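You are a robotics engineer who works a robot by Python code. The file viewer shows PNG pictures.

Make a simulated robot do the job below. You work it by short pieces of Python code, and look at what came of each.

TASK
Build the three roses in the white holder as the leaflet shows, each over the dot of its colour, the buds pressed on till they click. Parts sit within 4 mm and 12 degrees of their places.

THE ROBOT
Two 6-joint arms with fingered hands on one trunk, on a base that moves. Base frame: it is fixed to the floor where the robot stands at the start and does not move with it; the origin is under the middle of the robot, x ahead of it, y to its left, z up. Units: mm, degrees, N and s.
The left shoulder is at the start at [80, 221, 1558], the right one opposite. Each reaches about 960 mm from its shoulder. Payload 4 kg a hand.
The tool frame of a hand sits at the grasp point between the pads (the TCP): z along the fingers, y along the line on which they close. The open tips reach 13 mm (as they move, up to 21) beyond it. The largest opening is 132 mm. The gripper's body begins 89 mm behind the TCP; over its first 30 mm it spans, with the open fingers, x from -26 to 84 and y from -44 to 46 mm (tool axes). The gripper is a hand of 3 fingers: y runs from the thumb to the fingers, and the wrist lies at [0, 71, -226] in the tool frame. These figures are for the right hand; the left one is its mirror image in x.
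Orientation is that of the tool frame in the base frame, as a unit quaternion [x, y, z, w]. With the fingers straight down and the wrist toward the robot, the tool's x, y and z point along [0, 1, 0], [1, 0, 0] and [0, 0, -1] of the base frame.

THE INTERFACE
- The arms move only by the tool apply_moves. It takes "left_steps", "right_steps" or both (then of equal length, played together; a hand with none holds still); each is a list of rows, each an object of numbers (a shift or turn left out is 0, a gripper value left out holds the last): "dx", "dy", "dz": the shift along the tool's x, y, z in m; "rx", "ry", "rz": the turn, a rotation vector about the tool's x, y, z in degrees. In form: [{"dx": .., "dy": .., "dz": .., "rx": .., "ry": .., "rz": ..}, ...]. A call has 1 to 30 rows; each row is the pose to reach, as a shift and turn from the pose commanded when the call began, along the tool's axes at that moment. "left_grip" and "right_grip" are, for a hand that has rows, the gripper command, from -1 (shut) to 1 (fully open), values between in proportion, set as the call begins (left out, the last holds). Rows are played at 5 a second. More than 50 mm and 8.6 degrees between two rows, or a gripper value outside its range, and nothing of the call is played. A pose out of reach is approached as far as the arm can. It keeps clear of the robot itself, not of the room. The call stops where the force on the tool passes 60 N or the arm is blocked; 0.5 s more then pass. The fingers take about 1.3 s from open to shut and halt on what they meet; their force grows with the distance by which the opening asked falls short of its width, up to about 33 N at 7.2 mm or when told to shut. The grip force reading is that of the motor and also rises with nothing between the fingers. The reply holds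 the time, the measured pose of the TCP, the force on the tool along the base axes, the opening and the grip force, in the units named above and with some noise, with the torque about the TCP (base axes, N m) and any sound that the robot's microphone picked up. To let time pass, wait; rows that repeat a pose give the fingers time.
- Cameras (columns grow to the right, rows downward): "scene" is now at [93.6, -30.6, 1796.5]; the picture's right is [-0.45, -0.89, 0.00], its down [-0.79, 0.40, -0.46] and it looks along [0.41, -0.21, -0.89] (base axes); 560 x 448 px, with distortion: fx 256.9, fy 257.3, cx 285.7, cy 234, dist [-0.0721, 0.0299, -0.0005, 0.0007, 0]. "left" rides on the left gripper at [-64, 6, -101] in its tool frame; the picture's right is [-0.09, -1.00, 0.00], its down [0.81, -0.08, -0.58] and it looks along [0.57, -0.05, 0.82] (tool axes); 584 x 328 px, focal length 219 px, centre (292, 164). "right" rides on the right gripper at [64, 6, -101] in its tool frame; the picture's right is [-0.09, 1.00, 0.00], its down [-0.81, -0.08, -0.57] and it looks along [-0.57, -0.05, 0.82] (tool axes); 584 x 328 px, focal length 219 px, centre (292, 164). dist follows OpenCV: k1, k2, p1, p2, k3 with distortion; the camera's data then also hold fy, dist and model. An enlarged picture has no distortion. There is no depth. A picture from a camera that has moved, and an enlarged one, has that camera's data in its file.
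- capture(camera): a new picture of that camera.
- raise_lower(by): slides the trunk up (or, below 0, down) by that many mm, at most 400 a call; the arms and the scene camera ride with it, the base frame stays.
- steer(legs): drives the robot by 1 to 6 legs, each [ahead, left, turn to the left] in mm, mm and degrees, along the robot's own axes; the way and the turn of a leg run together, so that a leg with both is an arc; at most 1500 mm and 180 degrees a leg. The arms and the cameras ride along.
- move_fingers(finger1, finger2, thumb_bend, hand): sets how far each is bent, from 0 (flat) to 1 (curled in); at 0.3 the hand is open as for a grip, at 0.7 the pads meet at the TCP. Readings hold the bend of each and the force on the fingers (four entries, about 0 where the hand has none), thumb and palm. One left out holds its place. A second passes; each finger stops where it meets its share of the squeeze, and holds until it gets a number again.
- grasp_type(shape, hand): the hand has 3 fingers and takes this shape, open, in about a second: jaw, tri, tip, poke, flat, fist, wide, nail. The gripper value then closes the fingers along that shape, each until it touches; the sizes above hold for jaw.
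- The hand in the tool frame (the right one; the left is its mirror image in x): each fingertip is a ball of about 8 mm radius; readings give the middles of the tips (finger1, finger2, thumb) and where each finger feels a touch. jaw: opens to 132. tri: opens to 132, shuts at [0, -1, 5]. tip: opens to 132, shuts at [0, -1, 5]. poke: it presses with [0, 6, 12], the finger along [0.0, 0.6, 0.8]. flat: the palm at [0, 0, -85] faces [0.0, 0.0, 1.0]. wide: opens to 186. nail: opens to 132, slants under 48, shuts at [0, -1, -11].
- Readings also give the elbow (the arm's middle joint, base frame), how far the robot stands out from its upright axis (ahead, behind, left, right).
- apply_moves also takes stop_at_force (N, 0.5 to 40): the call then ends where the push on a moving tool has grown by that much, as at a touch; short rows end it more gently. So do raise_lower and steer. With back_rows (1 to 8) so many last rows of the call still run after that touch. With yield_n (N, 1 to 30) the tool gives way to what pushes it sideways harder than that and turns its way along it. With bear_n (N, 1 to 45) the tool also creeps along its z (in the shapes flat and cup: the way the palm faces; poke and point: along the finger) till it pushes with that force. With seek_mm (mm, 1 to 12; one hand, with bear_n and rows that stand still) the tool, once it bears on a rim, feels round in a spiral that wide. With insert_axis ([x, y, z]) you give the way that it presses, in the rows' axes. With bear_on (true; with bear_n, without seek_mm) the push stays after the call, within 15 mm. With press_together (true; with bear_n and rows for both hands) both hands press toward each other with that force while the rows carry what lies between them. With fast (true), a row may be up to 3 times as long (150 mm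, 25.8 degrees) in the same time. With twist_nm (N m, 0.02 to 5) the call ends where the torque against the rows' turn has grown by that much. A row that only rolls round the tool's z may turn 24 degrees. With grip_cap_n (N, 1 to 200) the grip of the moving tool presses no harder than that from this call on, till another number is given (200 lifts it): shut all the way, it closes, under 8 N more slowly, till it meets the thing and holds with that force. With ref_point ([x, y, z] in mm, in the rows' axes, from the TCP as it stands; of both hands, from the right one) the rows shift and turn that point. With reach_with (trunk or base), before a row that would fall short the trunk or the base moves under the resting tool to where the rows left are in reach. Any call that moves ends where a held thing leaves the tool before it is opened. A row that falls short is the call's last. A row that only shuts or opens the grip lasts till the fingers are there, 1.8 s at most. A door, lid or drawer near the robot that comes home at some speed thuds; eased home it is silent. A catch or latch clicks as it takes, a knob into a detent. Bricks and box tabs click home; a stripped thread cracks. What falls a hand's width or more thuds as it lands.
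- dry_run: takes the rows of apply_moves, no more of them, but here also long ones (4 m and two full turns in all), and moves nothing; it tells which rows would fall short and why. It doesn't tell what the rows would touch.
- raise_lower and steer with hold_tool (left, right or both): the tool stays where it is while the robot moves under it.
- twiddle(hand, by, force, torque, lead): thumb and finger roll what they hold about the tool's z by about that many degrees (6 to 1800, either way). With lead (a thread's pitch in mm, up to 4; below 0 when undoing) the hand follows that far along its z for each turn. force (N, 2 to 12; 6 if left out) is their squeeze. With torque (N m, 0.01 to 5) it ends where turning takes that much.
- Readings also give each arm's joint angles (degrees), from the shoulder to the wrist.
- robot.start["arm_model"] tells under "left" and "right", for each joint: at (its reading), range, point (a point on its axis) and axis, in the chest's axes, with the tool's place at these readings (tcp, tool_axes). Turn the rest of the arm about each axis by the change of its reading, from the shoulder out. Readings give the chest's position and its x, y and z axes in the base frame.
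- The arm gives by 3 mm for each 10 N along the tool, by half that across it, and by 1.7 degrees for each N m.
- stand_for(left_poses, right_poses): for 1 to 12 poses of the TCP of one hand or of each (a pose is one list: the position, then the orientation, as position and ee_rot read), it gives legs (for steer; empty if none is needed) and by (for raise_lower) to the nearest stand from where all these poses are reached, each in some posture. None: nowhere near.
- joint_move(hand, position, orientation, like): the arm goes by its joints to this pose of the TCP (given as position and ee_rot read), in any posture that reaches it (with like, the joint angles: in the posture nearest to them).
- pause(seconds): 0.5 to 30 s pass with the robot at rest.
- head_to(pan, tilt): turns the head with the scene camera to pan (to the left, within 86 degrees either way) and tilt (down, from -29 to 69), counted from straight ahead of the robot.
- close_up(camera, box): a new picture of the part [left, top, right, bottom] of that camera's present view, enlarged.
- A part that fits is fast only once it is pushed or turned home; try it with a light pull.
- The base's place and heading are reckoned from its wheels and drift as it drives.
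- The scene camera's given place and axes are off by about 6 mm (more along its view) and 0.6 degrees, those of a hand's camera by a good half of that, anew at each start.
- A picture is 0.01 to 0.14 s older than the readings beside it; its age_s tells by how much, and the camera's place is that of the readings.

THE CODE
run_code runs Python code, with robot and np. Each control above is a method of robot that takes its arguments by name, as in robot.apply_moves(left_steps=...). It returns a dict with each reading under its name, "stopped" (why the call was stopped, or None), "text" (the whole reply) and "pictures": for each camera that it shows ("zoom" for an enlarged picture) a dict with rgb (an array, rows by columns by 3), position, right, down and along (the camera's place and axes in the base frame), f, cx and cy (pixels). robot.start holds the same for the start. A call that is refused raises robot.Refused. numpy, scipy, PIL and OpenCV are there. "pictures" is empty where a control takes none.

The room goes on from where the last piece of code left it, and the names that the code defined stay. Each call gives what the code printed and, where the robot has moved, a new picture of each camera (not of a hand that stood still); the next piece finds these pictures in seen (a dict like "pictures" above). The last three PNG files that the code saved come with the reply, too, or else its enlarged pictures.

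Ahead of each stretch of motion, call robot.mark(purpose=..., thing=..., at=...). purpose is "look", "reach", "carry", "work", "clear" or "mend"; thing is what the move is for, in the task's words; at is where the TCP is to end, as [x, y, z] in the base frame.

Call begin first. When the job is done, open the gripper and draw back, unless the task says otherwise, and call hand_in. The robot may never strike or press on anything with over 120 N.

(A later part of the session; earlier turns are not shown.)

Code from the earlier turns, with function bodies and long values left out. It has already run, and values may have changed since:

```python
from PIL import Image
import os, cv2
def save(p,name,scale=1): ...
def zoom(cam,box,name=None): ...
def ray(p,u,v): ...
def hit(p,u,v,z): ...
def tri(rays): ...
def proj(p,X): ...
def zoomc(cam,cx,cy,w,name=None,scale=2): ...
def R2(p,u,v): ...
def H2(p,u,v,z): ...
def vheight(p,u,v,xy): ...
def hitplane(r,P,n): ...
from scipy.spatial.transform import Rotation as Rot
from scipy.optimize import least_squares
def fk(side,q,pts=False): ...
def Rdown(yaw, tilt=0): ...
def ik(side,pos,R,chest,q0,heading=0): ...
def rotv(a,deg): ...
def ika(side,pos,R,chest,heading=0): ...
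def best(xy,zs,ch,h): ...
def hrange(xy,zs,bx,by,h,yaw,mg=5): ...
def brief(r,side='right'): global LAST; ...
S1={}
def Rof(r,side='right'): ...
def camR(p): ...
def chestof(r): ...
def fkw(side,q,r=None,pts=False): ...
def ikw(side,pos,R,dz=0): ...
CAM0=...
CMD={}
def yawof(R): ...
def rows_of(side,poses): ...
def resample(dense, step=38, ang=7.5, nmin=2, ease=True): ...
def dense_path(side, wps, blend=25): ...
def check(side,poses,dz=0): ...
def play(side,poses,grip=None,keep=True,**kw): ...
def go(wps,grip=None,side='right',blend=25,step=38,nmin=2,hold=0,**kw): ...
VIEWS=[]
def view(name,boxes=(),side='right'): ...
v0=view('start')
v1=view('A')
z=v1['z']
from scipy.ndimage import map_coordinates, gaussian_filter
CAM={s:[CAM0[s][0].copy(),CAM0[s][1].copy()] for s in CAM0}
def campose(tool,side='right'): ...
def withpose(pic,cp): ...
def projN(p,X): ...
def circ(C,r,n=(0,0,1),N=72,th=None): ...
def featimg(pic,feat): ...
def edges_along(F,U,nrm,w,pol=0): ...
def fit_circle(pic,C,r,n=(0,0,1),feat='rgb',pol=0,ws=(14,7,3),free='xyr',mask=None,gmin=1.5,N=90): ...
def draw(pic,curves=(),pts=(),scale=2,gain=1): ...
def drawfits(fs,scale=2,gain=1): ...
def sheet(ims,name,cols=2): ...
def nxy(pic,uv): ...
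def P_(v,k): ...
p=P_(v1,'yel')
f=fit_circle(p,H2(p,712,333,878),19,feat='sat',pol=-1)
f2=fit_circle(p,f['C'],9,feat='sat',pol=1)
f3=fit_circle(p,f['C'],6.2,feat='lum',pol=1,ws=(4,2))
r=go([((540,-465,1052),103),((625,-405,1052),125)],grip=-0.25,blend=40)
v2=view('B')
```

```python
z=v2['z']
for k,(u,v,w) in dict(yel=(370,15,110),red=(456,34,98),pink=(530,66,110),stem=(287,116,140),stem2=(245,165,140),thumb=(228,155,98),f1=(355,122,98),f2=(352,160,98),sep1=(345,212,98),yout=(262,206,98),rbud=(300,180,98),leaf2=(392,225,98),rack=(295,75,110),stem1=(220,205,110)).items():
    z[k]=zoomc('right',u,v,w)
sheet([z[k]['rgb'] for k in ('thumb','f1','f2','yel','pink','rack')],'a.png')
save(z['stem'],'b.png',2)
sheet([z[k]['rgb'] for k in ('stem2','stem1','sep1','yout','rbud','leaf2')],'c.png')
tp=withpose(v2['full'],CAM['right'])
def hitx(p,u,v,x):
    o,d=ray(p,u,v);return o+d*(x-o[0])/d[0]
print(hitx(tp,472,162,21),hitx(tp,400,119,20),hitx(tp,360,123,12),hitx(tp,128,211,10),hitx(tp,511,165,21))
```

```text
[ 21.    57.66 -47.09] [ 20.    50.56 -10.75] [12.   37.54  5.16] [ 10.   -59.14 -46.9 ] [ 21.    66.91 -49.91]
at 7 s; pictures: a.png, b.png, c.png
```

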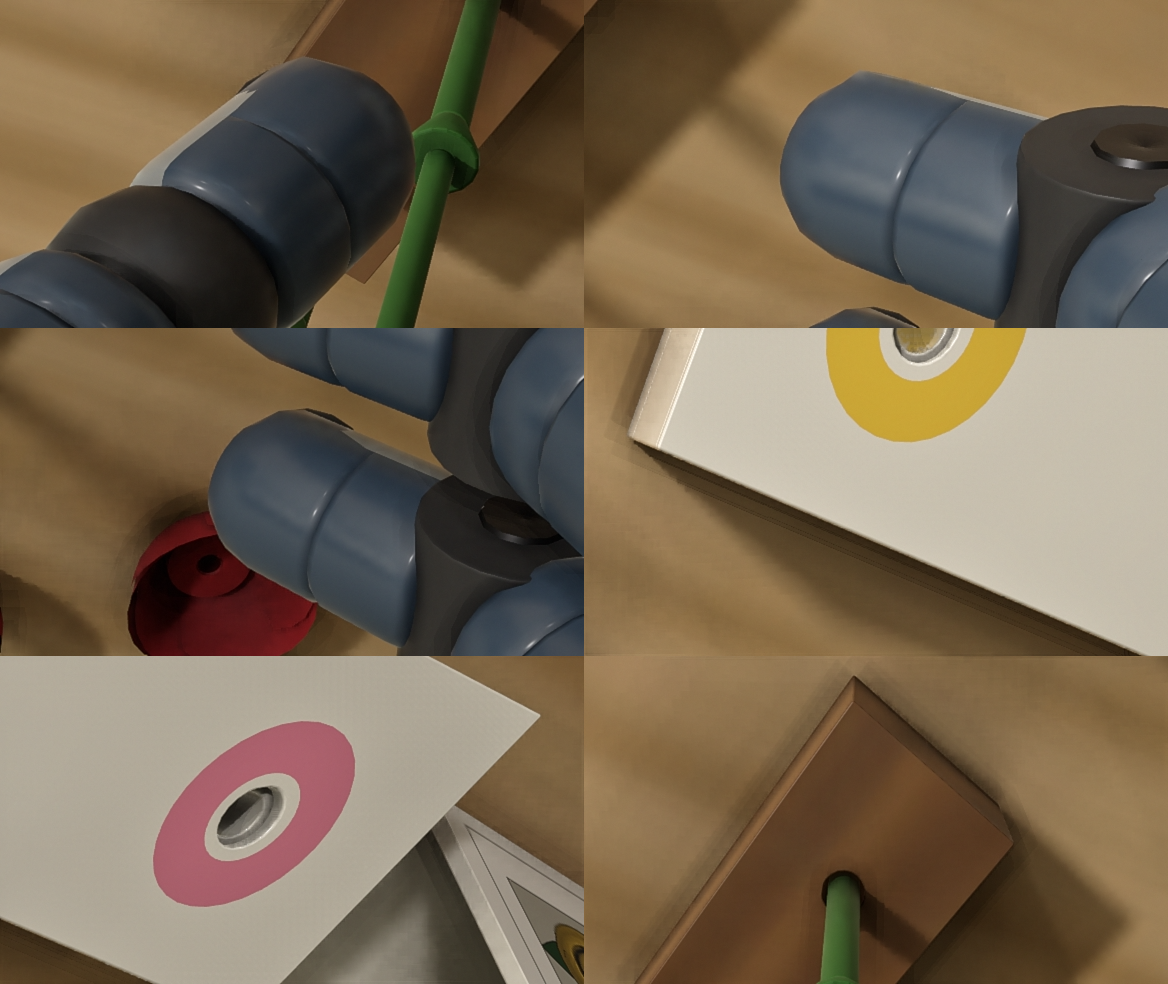

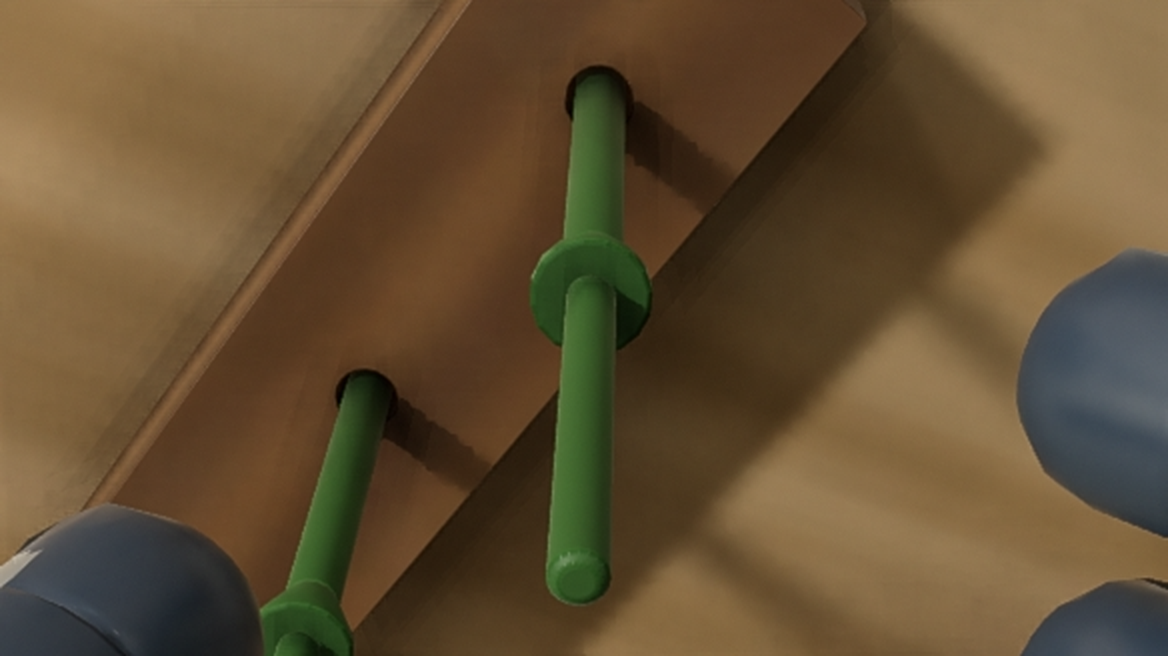

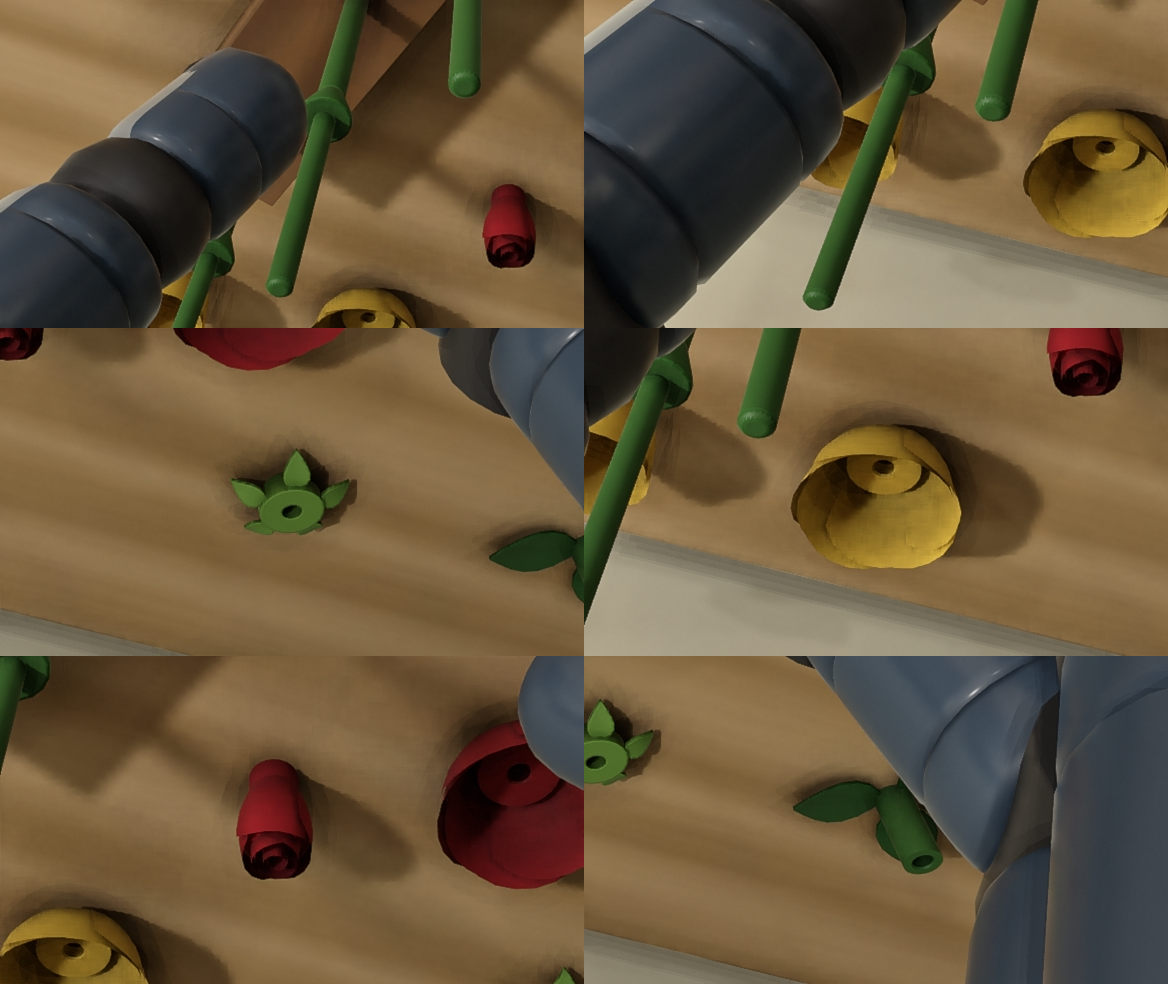

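```python
def ball_outline(p,C,r,th):
    o=p['position'];d=C-o;L=np.linalg.norm(d);d=d/L
    a=p['right']-d*(d@p['right']);a/=np.linalg.norm(a);b=np.cross(d,a)
    return o+d*(L-r*r/L)+r*np.sqrt(1-r*r/L/L)*(np.cos(th)[:,None]*a+np.sin(th)[:,None]*b)
BALLS=[];ims=[]
tips0=np.array([[12,74,5.1],[-12,74,5.1],[0.3,-75,3.6]]);tips2=np.array([[12,32.2,5.1],[-12,32.3,5.1],[0.3,-34.7,3.7]])
for v,tips,arcs in ((v0,tips0,[(150,290),(170,280),(240,390)]),(v2,tips2,[(120,255),(125,260),(255,390)])):
    for k,C,arc in zip(('f1','f2','thumb'),tips,arcs):
        p=withpose(v['z'][k],CAM['right']);th=np.radians(np.linspace(*arc,30))
        U=projN(p,ball_outline(p,C,8,th));c=projN(p,C)[0];nr=(U-c)/np.linalg.norm(U-c,axis=1)[:,None]
        im=p['rgb'].astype(float);F=gaussian_filter(np.log(im[...,0]+8)*60,1)[...,None]
        E,g=edges_along(F,U,nr,35,1);m=g>3
        BALLS.append((C,np.array([nxy(p,e) for e in E[m]])))
        I=draw(p,[ball_outline(p,C,8,np.linspace(0,6.28,50))],[C],1)
        for e in E[m]: cv2.circle(I,(int(e[0]),int(e[1])),2,(255,0,0),-1)
        ims.append(I)
sheet(ims,'a.png')
```

```text
at 7 s; pictures: a.png
```

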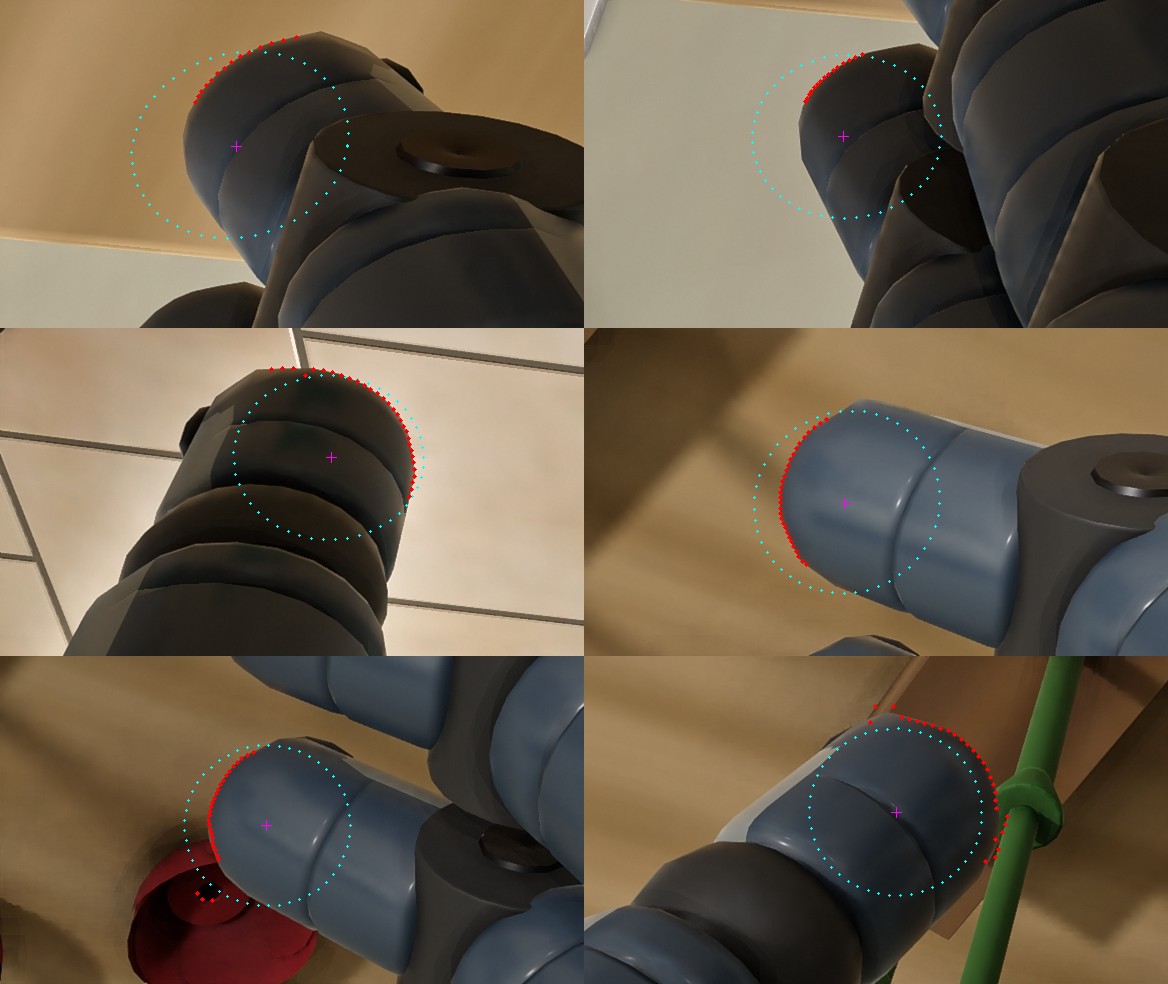

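```python
OBS=[]  # (viewname, point, normalized xy, sigma rad)
def ob(vn,name,pic,uv,sig=0.0005): OBS.append((vn,name,nxy(pic,uv),sig))
ims=[]
def obc(vn,name,pic,uv,z,r,sig=0.0003,show=False,**kw):
    f=fit_circle(pic,hit(pic,uv[0],uv[1],z),r,**kw)
    ob(vn,name,pic,f['uv'],sig);print(vn,name,f['C'],round(f['r'],2),f['inl'],round(f['rms'],2))
    I=drawfits([f],2);u=(f['uv']*2).astype(int);I=np.pad(I,((120,120),(120,120),(0,0)));ims.append(I[u[1]:u[1]+240,u[0]:u[0]+240])
    return f
dot=dict(feat='sat',pol=-1)
obc('A','yel',P_(v1,'yel'),(356,167),878,19,**dot);obc('A','red',P_(v1,'red'),(294,165),878,19,**dot)
obc('B','yel',P_(v2,'yel'),(340,6),878,19,**dot);obc('B','red',P_(v2,'red'),(292,164),878,19,**dot);obc('B','pink',P_(v2,'pink'),(254,160),878,19,**dot)
for k,uv in dict(pink=(139,221),red=(281,176),yel=(419,133)).items(): obc('S',k,S1['c'],uv,878,19,**dot)
obc('start','leaf3',P_(v0,'leaf3'),(159,110),856,7,feat='lum',pol=-1,ws=(8,4,2),sig=.0006)
obc('A','leaf3',P_(v1,'leaf3'),(292,158),856,7,feat='lum',pol=-1,ws=(4,2),gmin=.7)
hole=dict(feat='lum',pol=1,ws=(3,2),sig=.0005)
obc('B','sep1',P_(v2,'sep1'),(291,183),840,4,**hole);obc('S','sep1',S1['b'],(42.5,219),840,4,**hole)
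obc('B','yout',P_(v2,'yout'),(300,139),836,4,**hole);obc('S','yout',S1['b'],(247,138),836,4,**hole)
obc('B','rout',P_(v2,'rbud'),(519,117),836,4,**hole);obc('S','rout',S1['b'],(164,308),836,4,**hole)
obc('A','leaf2',P_(v1,'leaf2'),(422,237),856,4,**hole);obc('B','leaf2',P_(v2,'leaf2'),(339,205),856,4,**hole);obc('S','leaf2',S1['a'],(332.5,150.5),856,4,**hole)
cl=dict(feat='rgb',ws=(3,2),sig=.0005)
obc('A','c3',P_(v1,'collar'),(291,108),947,7.5,**cl);obc('B','c3',P_(v2,'stem'),(295.5,146.5),947,7.5,**cl);obc('S','c3',S1['b'],(447.5,325),947,7.5,**cl)
sheet(ims,'a.png',6)
def crop(pic,uv,h=30,s=4,gain=1.3):
    im=np.pad(pic['rgb'],((h,h),(h,h),(0,0)));u,v=int(uv[0]),int(uv[1])
    I=cv2.resize(np.clip(im[v:v+2*h,u:u+2*h]*float(gain),0,255).astype(np.uint8),None,fx=s,fy=s,interpolation=cv2.INTER_CUBIC)
    cv2.drawMarker(I,(int((uv[0]-u+h)*s),int((uv[1]-v+h)*s)),(255,0,255),cv2.MARKER_CROSS,9,1);return I
man=[('A','t3',v1['z']['collar'],(382.5,307)),('B','t3',v2['z']['stem'],(288.7,289.5)),('S','t3',S1['b'],(473,270.5)),
('A','t2',v1['z']['tips'],(304.5,215)),('B','t2',v2['z']['stem2'],(279.5,288.5)),('S','t2',S1['b'],(462.5,180.5)),
('A','t1',v1['z']['tips'],(223.5,323)),('B','t1',v2['z']['stem1'],(233.5,301)),('S','t1',S1['b'],(453.5,95)),
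('A','rFR',v1['z']['rack'],(249,91)),('B','rFR',v2['z']['rack'],(271,36)),('S','rFR',S1['b'],(460,428)),
('A','rFL',v1['z']['rack'],(402,100)),('B','rFL',v2['z']['rack'],(429,185)),('S','rFL',S1['b'],(387,426)),
('A','tab',v1['z']['corner'],(283,162)),('S','tab',S1['b'],(481,9))]
sheet([crop(p,uv) for _,_,p,uv in man],'b.png',6)
```

```text
A yel [ 518.78 -358.91  878.  ] 19.08 79 0.2
A red [ 501.52 -263.99  878.  ] 19.13 90 0.33
B yel [ 516.94 -364.24  878.  ] 19.02 44 0.17
B red [ 499.3  -270.23  878.  ] 18.97 90 0.26
B pink [ 481.68 -176.16  878.  ] 19.01 90 0.26
S pink [ 481.86 -178.2   878.  ] 18.77 90 0.11
S red [ 499.56 -271.73  878.  ] 18.76 90 0.1
S yel [ 517.31 -365.32  878.  ] 18.89 90 0.11
start leaf3 [ 458.7  -532.52  856.  ] 6.95 52 0.2
A leaf3 [ 456.88 -533.74  856.  ] 6.94 68 0.19
B sep1 [ 820.29 -164.95  840.  ] 3.34 90 0.19
S sep1 [ 821.38 -160.02  840.  ] 3.14 90 0.11
B yout [ 873.2  -329.99  836.  ] 3.38 87 0.29
S yout [ 876.67 -325.73  836.  ] 3.23 90 0.15
B rout [ 737.22 -243.71  836.  ] 3.41 83 0.19
S rout [ 737.29 -238.5   836.  ] 3.44 90 0.18
A leaf2 [796.09 -34.98 856.  ] 3.38 90 0.36
B leaf2 [791.05 -45.19 856.  ] 3.43 90 0.26
S leaf2 [791.07 -40.57 856.  ] 3.38 90 0.17
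A c3 [ 641.37 -396.14  947.  ] 7.34 55 0.41
B c3 [ 642.94 -399.32  947.  ] 7.45 62 0.48
S c3 [ 642.49 -397.23  947.  ] 7.41 64 0.35
at 7 s; pictures: a.png, b.png
```

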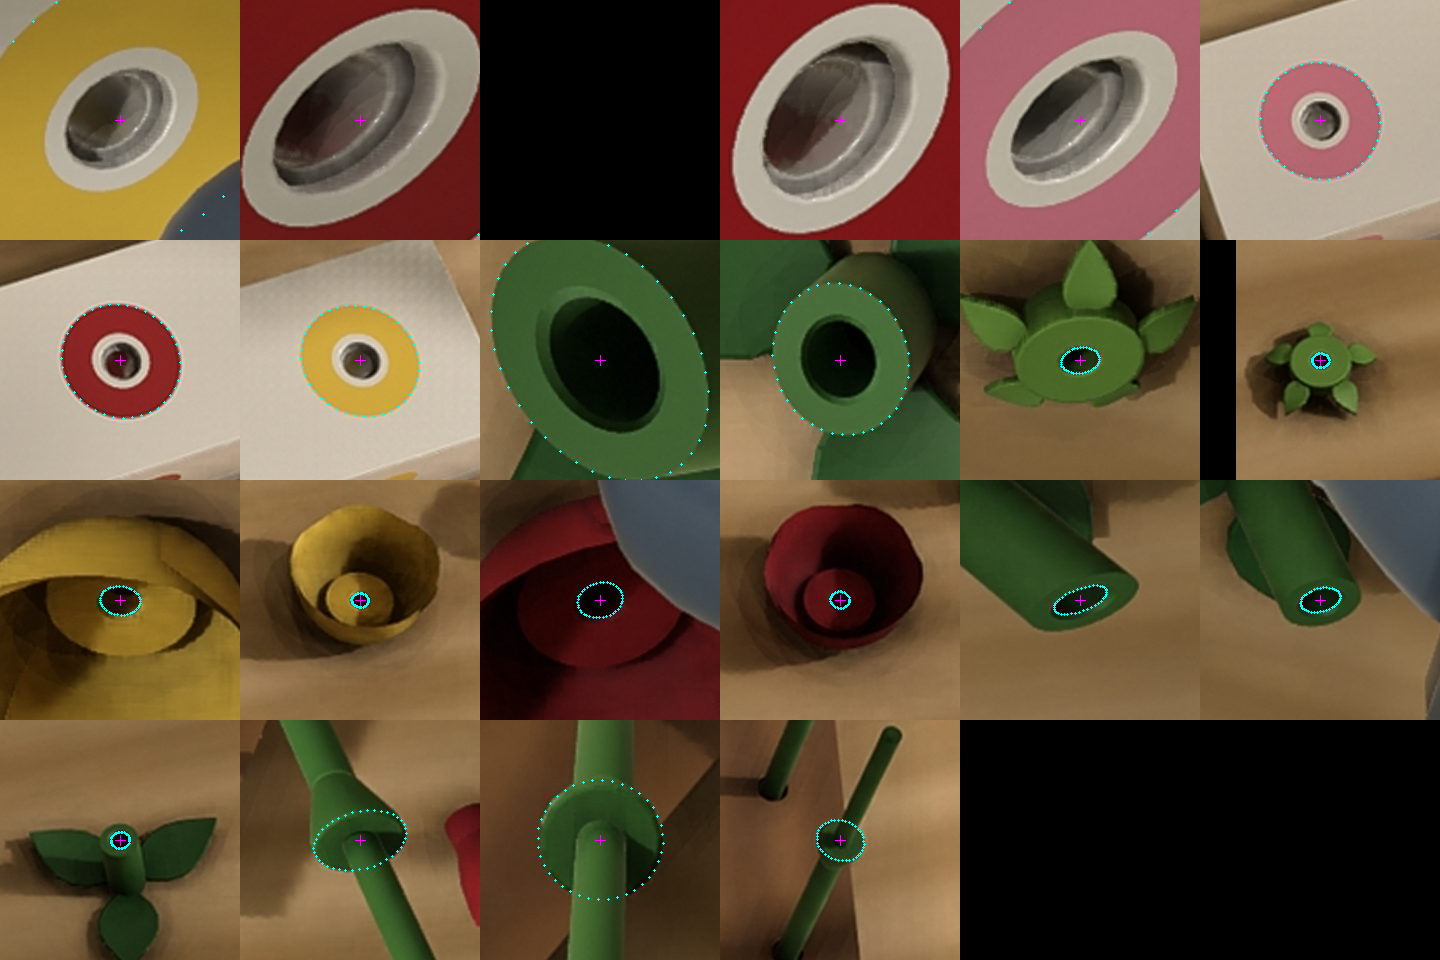

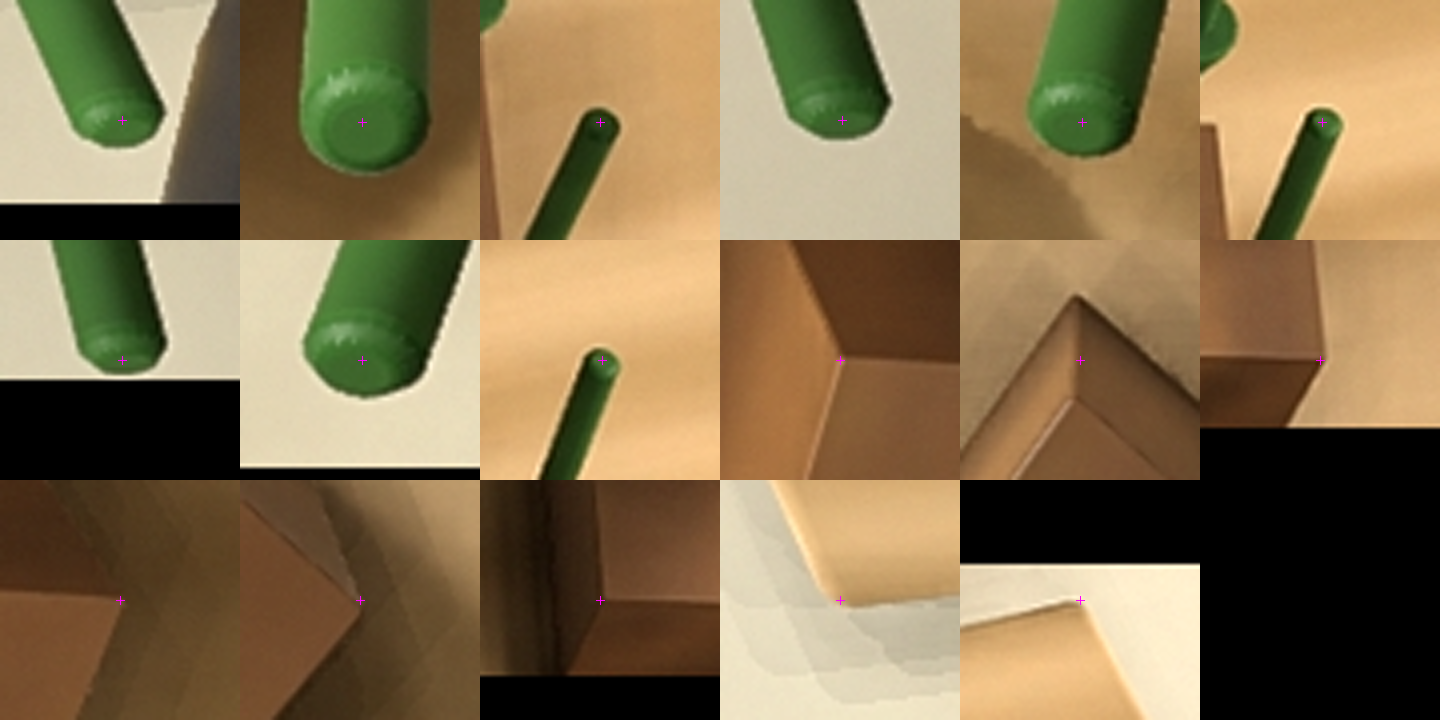

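```python
corr={('B','rFR'):(-2,9.5),('S','rFR'):(1,0),('A','rFL'):(.5,-.5),('B','rFL'):(.7,2),('S','rFL'):(1,0),('A','tab'):(1,1.5),('S','tab'):(.5,.5),('A','t3'):(.3,1),('A','t2'):(0,.5),('A','t1'):(.3,.7)}
for vn,n,p,uv in man: ob(vn,n,p,np.array(uv)+corr.get((vn,n),(0,0)),0.0008)
# redo ball edges with wider search
BALLS=[];ims=[]
for v,tips,arcs,sh in ((v0,tips0,[(160,250),(170,250),(275,380)],[(45,-5),(42,-5),(-10,0)]),(v2,tips2,[(130,235),(165,245),(280,345)],[(22,0),(22,0),(16,-5)])):
    for k,C,arc,s in zip(('f1','f2','thumb'),tips,arcs,sh):
        p=withpose(v['z'][k],CAM['right']);th=np.radians(np.linspace(*arc,24))
        U=projN(p,ball_outline(p,C,8,th))+s;c=projN(p,C)[0]+s;nr=(U-c)/np.linalg.norm(U-c,axis=1)[:,None]
        F=gaussian_filter(np.log(p['rgb'][...,0].astype(float)+8)*60,1)[...,None]
        E,g=edges_along(F,U,nr,14,1);m=g>3;print(k,m.sum())
        BALLS.append((C,np.array([nxy(p,e) for e in E[m]]),p))
def toolprior(v):
    s=v['side'];p=v['full'];R1=Rof(v['read'],s);R2_=camR(p)@CAM0[s][1].T
    R=Rot.from_matrix([R1,R2_]).mean().as_matrix()
    return (np.array(v['read'][s+'_position'])+p['position']-R@CAM0[s][0])/2,R
SC0=(S1['a']['position'].copy(),Rot.from_matrix(camR(S1['a'])).as_matrix())
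def pert(pose,x): return pose[0]+x[:3],Rot.from_rotvec(np.radians(x[3:6])).as_matrix()@pose[1]
def BA(useballs=True,verbose=True):
    vs={v['name']:v for v in VIEWS if v['side']=='right' and any(o[0]==v['name'] for o in OBS)};vn=list(vs)
    names=sorted({o[1] for o in OBS});pri={k:toolprior(v) for k,v in vs.items()}
    def cams(x):
        cam=pert(CAM0['right'],x[:6]);C={'S':pert(SC0,x[6:12])};T={}
        for i,k in enumerate(vn):
            t=pert(pri[k],x[12+6*i:18+6*i]);T[k]=t;C[k]=(t[0]+t[1]@cam[0],t[1]@cam[1])
        return cam,C,T
    n0=12+6*len(vn);x0=np.zeros(n0);_,C,_=cams(x0);X0=[]
    for n in names:
        rs=[]
        for o in OBS:
            if o[1]==n: d=C[o[0]][1]@np.r_[o[2],1];rs.append((C[o[0]][0],d/np.linalg.norm(d)))
        X0.append(tri(rs)[0])
    x0=np.r_[x0,np.ravel(X0),8.0]
    def f(x,parts=False):
        cam,C,T=cams(x);X=dict(zip(names,x[n0:-1].reshape(-1,3)));r=[]
        for o in OBS:
            y=C[o[0]][1].T@(X[o[1]]-C[o[0]][0]);r+=list((y[:2]/y[2]-o[2])/o[3])
        r2=list(x[:3]/3)+list(x[3:6]/.35)+list(x[6:9]/8)+list(x[9:12]/.6)
        for i in range(len(vn)): r2+=list(x[12+6*i:15+6*i]/.7)+list(x[15+6*i:18+6*i]/.08)
        r2+=[(X['yel'][2]-X['red'][2])/.05,(X['pink'][2]-X['red'][2])/.05,(X['t1'][2]-X['t3'][2])/.15,(X['t2'][2]-X['t3'][2])/.15,(X['yout'][2]-X['rout'][2])/.15,(X['leaf2'][2]-X['leaf3'][2])/.4,(X['rFL'][2]-X['rFR'][2])/.2,(x[-1]-8)/.5]
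        r3=[]
        if useballs:
            for Cb,E,_ in BALLS:
                d=(cam[1]@np.c_[E,np.ones(len(E))].T).T;d/=np.linalg.norm(d,axis=1)[:,None]
                r3+=list((np.linalg.norm(np.cross(Cb-cam[0],d),axis=1)-x[-1])/1.2)
        return (r,r2,r3) if parts else np.r_[r,r2,r3]
    s=least_squares(f,x0,loss='soft_l1',f_scale=2);x=s.x;cam,C,T=cams(x)
    cov=np.linalg.inv(s.jac.T@s.jac);sd=np.sqrt(np.diag(cov))
    r,r2,r3=f(x,True)
    print('cam',x[:6],'sd',sd[:6],'ball r',x[-1]);print('scene',x[6:12],'rms obs',np.std(r),'balls mm',np.std(r3)*1.2 if r3 else 0)
    X=dict(zip(names,x[n0:-1].reshape(-1,3)))
    if verbose:
        for i,k in enumerate(vn): print(k,x[12+6*i:18+6*i],'tool-cmd',T[k][0]-vs[k]['cmd'][0])
        for n in names: print(n,X[n])
        print([(o[0],o[1],round(float(np.hypot(*e)),1)) for o,e in zip(OBS,np.reshape(r,(-1,2))) if np.hypot(*e)>2])
    return cam,C,T,X
_=BA(False,False)
cam,C,T,X=BA()
print(np.linalg.norm(X['yel']-X['red']),np.linalg.norm(X['pink']-X['red']))
```

```text
f1 24
f2 24
thumb 24
f1 24
f2 24
thumb 24
cam [-3.23  0.39  0.17  0.27  0.04 -0.  ] sd [0.73 0.84 2.86 0.1  0.13 0.23] ball r 8.0
scene [ 3.34 -1.8   1.11  0.3   0.03 -0.09] rms obs 0.26671934248090945 balls mm 0
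cam [-3.07 -1.55  5.09  0.18 -0.01  0.08] sd [0.41 0.33 0.65 0.09 0.12 0.17] ball r 8.458718396003656
scene [ 3.99 -2.31 -2.16  0.33  0.04 -0.21] rms obs 0.29882293554815137 balls mm 0.2446425913749983
start [ 0.69 -0.67 -0.21 -0.01 -0.02  0.01] tool-cmd [ 0.69 -0.67 -0.21]
A [ 0.01  0.47 -0.02 -0.01  0.06  0.03] tool-cmd [-2.12  0.14  1.31]
B [-0.74  0.17  0.24  0.01 -0.04 -0.06] tool-cmd [-2.83  1.21  1.99]
c3 [ 645.84 -397.22  939.86]
leaf2 [796.71 -39.54 850.04]
leaf3 [ 458.01 -536.88  850.16]
pink [ 484.62 -176.04  875.8 ]
rFL [ 615.32 -367.28  859.88]
rFR [ 607.6  -416.02  859.88]
red [ 501.84 -269.51  875.8 ]
rout [ 743.72 -238.16  825.87]
sep1 [ 827.43 -159.42  832.3 ]
t1 [ 774.81 -418.07 1006.57]
t2 [ 710.48 -407.49 1006.58]
t3 [ 646.09 -397.16 1006.55]
tab [ 988.44 -540.36  819.09]
yel [ 519.04 -362.97  875.79]
yout [ 883.43 -326.62  825.86]
[]
95.03010222802077 95.04664160276303
at 7 s; pictures: none, as the robot has not moved
```

```python
CAM['right']=[cam[0].copy(),cam[1].copy()];XW=dict(X);SCN=C['S']
for v in VIEWS: v['tool']=T[v['name']]
CMD['right']=[T['B'][0].copy(),T['B'][1].copy()]
def gv(gap): return gap/66-1+0.015
def over(P,yaw,z,off=(0,0)):
    R=Rdown(yaw);p=np.array([P[0],P[1],z],float)-R[:,0]*off[0]-R[:,1]*off[1];return (p,R)
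def tool_est(v):
    # blend of the commanded pose and the two readings
    p,R=toolprior(v);c=v['cmd']
    return (p*.6+c[0]*.4,Rot.from_matrix([R,c[1]]).mean().as_matrix())
def zoomat(v,key,X,w=98,tool=False):
    cp=CAM[v['side']] if tool else campose(v['cmd'],v['side'])
    u=projN(withpose(v['full'],cp),X)[0]
    v['z'][key]=zoomc(v['side'],u[0],u[1],w);return withpose(v['z'][key],cp)
g=over(XW['c3'],125,940.5,(0,2))
robot.mark(purpose='reach',thing='first stem',at=list(g[0]))
r=go([over(XW['c3'],125,1010,(0,2)),g],grip=gv(36),step=30)
v=view('C');p=zoomat(v,'c',(0,2,0),130,True)
f=fit_circle(p,(0,2,.5),7.5,ws=(14,7,3));print(f['C'],f['r'],f['inl'],r['right_fingertips'])
Image.fromarray(drawfits([f])).save('a.png')
```

```text
t 8.9 stopped None pos [646.4, -400.6, 940.3] yaw 125.0 tilt 0.00 F [0.5, -0.2, 0.7] gap 37.2 gf 0.0 q [31.9, -4.6, 0.0, 98.5, -28.8, -65.1, -131.6] chest [112.9, -85.3, 1557.9]
   meas-cmd [-0.59 -1.74 -0.2 ] [0.   0.   0.02]
[-2.55  1.73  0.5 ] 7.5348009497340716 43 [[11.8, 26.1, 4.7], [-12.1, 25.8, 4.6], [-0.6, -27.6, 4.2]]
at 9 s; pictures: scene, right, a.png
```

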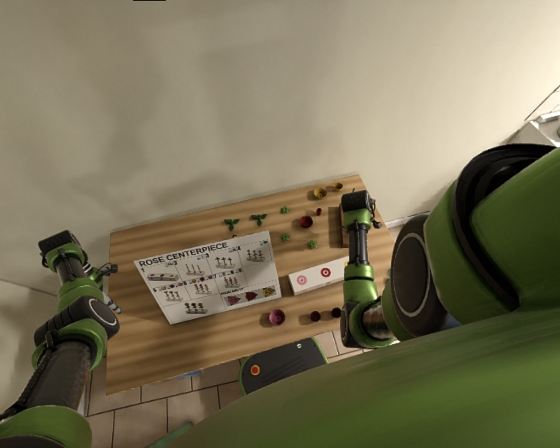

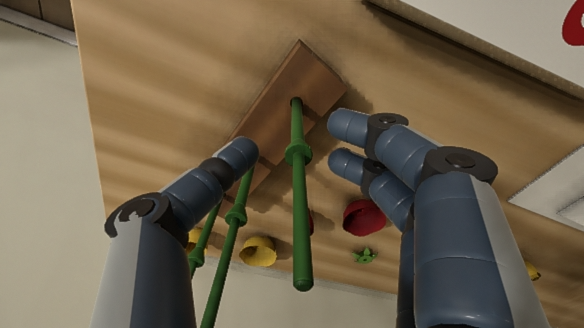

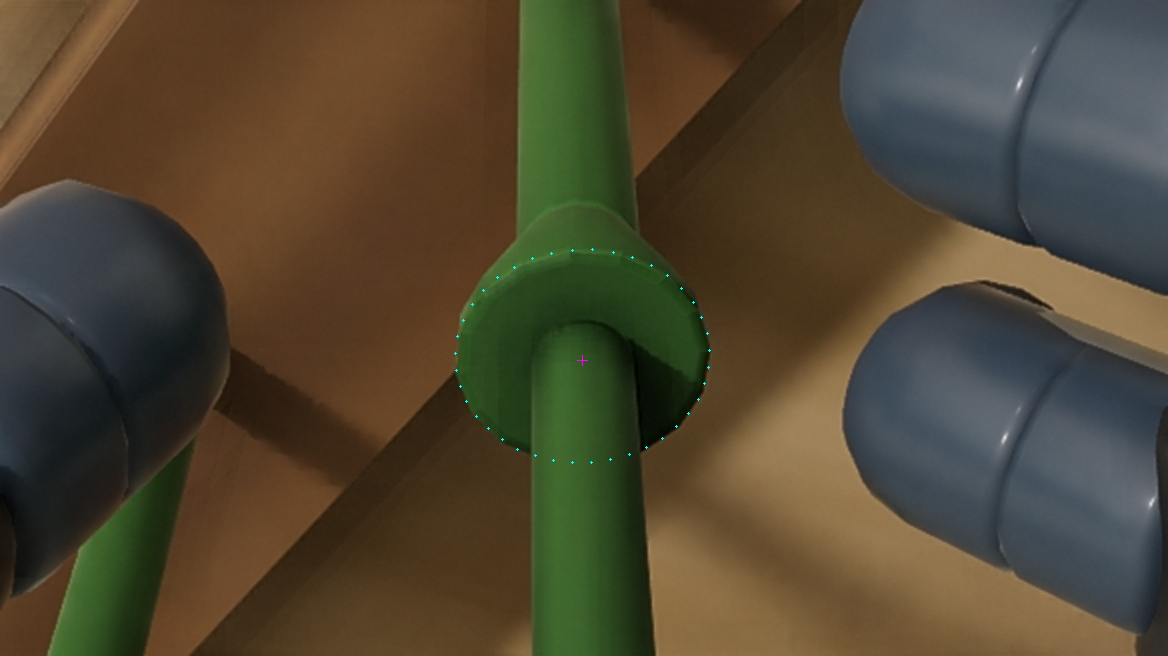

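```python
v3=v
ims=[]
pt=zoomat(v,'t3',XW['t3']+[1.5,1,0]);pr=zoomat(v,'rack',(XW['rFR']+XW['rFL'])/2);ps=zoomat(v,'sep1',XW['sep1']);py=zoomat(v,'yout',XW['yout'])
sheet([draw(pt,[],[XW['t3']],1),draw(pr,[],[XW['rFR'],XW['rFL']],1),draw(ps,[],[XW['sep1']],1),draw(py,[],[XW['yout']],1)],'a.png')
print(projN(pr,[XW['rFR'],XW['rFL']]))
print(toolprior(v)[0]-v['cmd'][0])
```

```text
[[142.59  25.57]
 [426.24 288.29]]
[-0.92 -1.95 -0.34]
at 9 s; pictures: a.png
```

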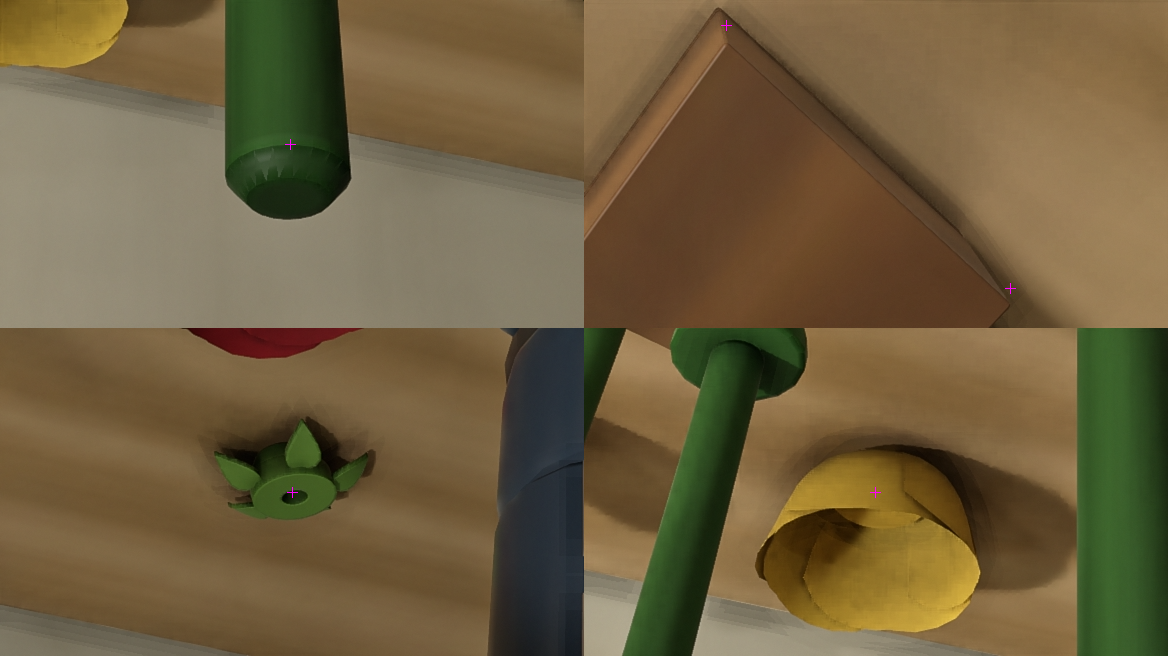

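```python
ob('C','c3',p,f['uv'],0.002);ob('C','t3',pt,(289.5,198),0.002);ob('C','rFR',pr,(143.5,42.5),0.0012);ob('C','rFL',pr,(426,303),0.0012);ob('C','sep1',ps,(294.3,168.5),0.0006)
cam,C,T,X=BA()
print(T['C'][1].T@(X['c3']-T['C'][0]),T['C'][1].T@(X['t3']-T['C'][0]))
```

```text
cam [-2.97 -1.38  5.26  0.22 -0.11  0.16] sd [0.4  0.31 0.65 0.09 0.11 0.16] ball r 8.470913145234272
scene [ 4.38 -3.01 -3.39  0.34 -0.02 -0.28] rms obs 0.3227742341777317 balls mm 0.2519024328577518
start [ 0.64 -0.77 -0.18 -0.02 -0.02  0.01] tool-cmd [ 0.64 -0.77 -0.18]
A [0.27 0.38 0.23 0.   0.07 0.04] tool-cmd [-1.86  0.05  1.55]
B [-0.55 -0.22  0.44 -0.02  0.   -0.05] tool-cmd [-2.64  0.81  2.2 ]
C [-0.38  0.6  -0.47  0.03 -0.06 -0.03] tool-cmd [-1.3  -1.35 -0.82]
c3 [ 646.03 -397.71  940.49]
leaf2 [797.25 -40.78 850.82]
leaf3 [ 458.44 -536.91  850.93]
pink [ 485.46 -176.72  876.26]
rFL [ 615.74 -367.82  860.54]
rFR [ 607.93 -416.38  860.54]
red [ 502.53 -270.02  876.26]
rout [ 744.08 -239.04  826.7 ]
sep1 [ 827.84 -160.36  832.92]
t1 [ 774.55 -418.65 1007.27]
t2 [ 710.32 -408.04 1007.26]
t3 [ 646.1  -397.69 1007.23]
tab [ 987.92 -541.05  820.5 ]
yel [ 519.59 -363.34  876.25]
yout [ 883.58 -327.47  826.7 ]
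[]
[-1.72  1.85 -0.81] [ -1.87   1.76 -67.54]
at 9 s; pictures: none, as the robot has not moved
```

```python
CAM['right']=[cam[0].copy(),cam[1].copy()];XW=dict(X);SCN=C['S']
CMD['right']=[T['C'][0].copy(),T['C'][1].copy()]
g=over(XW['c3'],125,940.5,(0,2))
robot.mark(purpose='reach',thing='first stem',at=list(g[0]))
r=play('right',[g]*6,grip=-1,grip_cap_n=7)
print(r['text'])
v=view('D');p=zoomat(v,'c',(0,2,0),130,True)
f=fit_circle(p,(0,2,0),7.5,ws=(14,7,3));print(f['C'],f['r'],f['inl'])
Image.fromarray(drawfits([f])).save('a.png')
```

```text
t 10.7 stopped None pos [648.5, -400.8, 941.3] yaw 125.0 tilt 0.00 F [0.7, -0.1, 0.0] gap 4.3 gf 4.1 q [31.8, -4.4, 0.0, 98.5, -28.8, -65.3, -131.6] chest [112.9, -85.3, 1557.9]
   meas-cmd [ 1.32 -1.45  0.8 ] [0.   0.   0.02]
t: 10.7
left_position: [512.7, 479.2, 942.3]
left_ee_rot: [0.577, 0.817, -0.001, 0.0]
left_force: [-0.1, -0.7, 0.0]
left_mean force: [0.2, -0.07, -0.04]
left_torque: [-0.02, -0.02, -0.03]
left_finger_gap: 131.7
left_gripper_force: 0.1
left_shape: jaw
left_bend: [0.3, 0.3, 0.3]
left_finger forces: [0.0, 0.0, 0.1, 0.1, 0.0, 0.0]
left_fingertips: [[-12.0, 74.3, 5.2], [11.7, 73.7, 4.6], [0.2, -75.0, 3.4]]
left_joint angles: [17.7, 38.0, 0.0, 38.7, -12.4, -114.7, -19.0]
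left_elbow: [319.7, 305.8, 1285.9]
right_position: [648.5, -400.8, 941.3]
right_ee_rot: [-0.301, 0.954, 0.0, 0.0]
right_force: [0.7, -0.1, 0.0]
right_mean force: [-0.02, 0.16, 0.17]
right_torque: [-0.03, -0.01, 0.0]
right_finger_gap: 4.3
right_gripper_force: 4.1
right_shape: jaw
right_bend: [0.69, 0.68, 0.69]
right_finger forces: [1.9, 2.7, 0.1, 0.0, 4.7, 0.0]
right_fingertips: [[12.2, 10.9, 4.4], [-11.8, 11.6, 5.3], [-0.3, -9.9, 4.3]]
right_touch: [[5.9, 7.8, 3.0], [-6.4, 7.9, 3.4], [0.3, -2.9, 3.0]]
right_joint angles: [31.8, -4.4, 0.0, 98.5, -28.8, -65.3, -131.6]
right_elbow: [269.1, -270.9, 1176.9]
right joints allow a turn about the tool's z of: [80.0, -30.0]
trunk travel left (down, up): [-811.0, 29.0]
robot x, y, heading: [105.1, -91.7, 19.5]
stands out: [703.0, 290.0, 448.0, 532.0]
chest position: [112.9, -85.3, 1557.9]
chest axes: [[0.9421, 0.3354, -0.0024], [-0.3354, 0.9421, -0.0001], [0.0023, 0.0009, 1.0]]
head pan, tilt: [-26.8, 62.6]
[-0.62  3.37  0.  ] 7.321160491270808 36
at 11 s; pictures: scene, right, a.png
```

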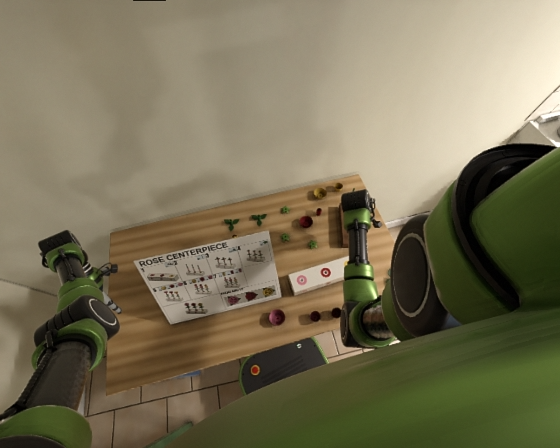

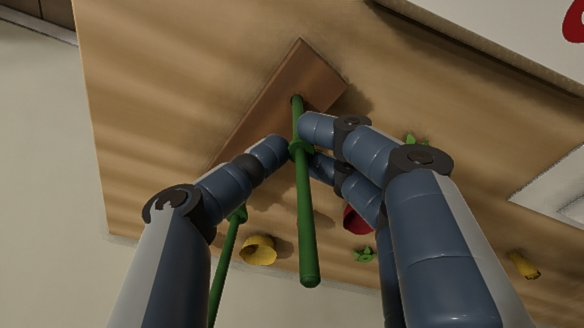

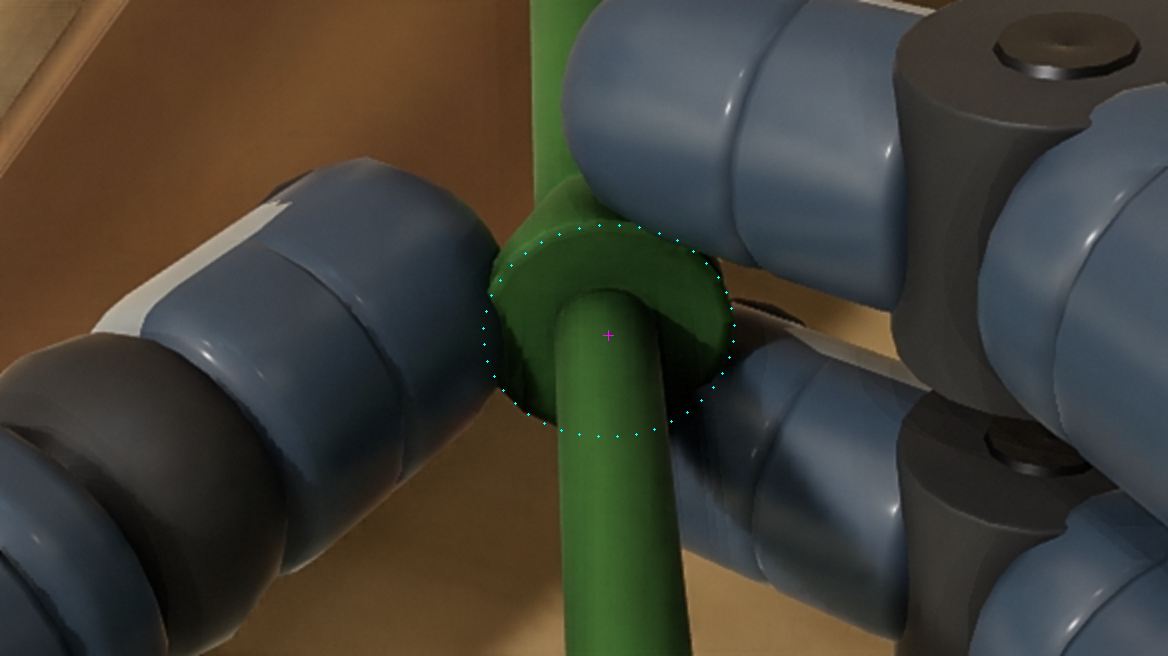

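```python
p0=CMD['right'][0]
h=over(XW['pink'],145,1020,(0,3))
robot.mark(purpose='carry',thing='first stem',at=list(h[0]))
lift=[(p0+[0,0,dz],CMD['right'][1]) for dz in (4,12,24,38,52)]
c0=[CMD['right'][0].copy(),CMD['right'][1].copy()];CMD['right']=list(lift[-1])
rest=resample(dense_path('right',[(p0+[0,0,82],125),h],blend=18),step=30);CMD['right']=c0
print(check('right',lift+rest))
r=play('right',lift+rest)
print(r['right_finger forces'],r.get('right_touch'))
v=view('E')
p=zoomat(v,'c',(0,3,0),130,True);pb=zoomat(v,'bot',(0,3,125),98,True);pt=zoomat(v,'tip',(0,3,-66),98,True)
save(pb,'a.png',2);sheet([p['rgb'],pt['rgb']],'b.png')
```

```text
18.158850176912324
t 14.9 stopped None pos [487.6, -178.3, 1022.1] yaw 145.0 tilt 0.36 F [-1.3, -0.6, -0.2] gap 5.8 gf 6.9 q [-17.8, -25.7, 0.0, 129.5, -37.6, -89.8, -112.4] chest [113.0, -85.0, 1558.1]
   meas-cmd [-0.32  0.14  2.1 ] [-0.06  0.36  0.03]
[2.5, 3.8, 0.1, 0.0, 5.3, 0.0] [[5.6, 8.1, 2.7], [-6.8, 8.4, 3.4], [-0.2, -1.7, 1.7]]
at 15 s; pictures: scene, right, a.png, b.png
```

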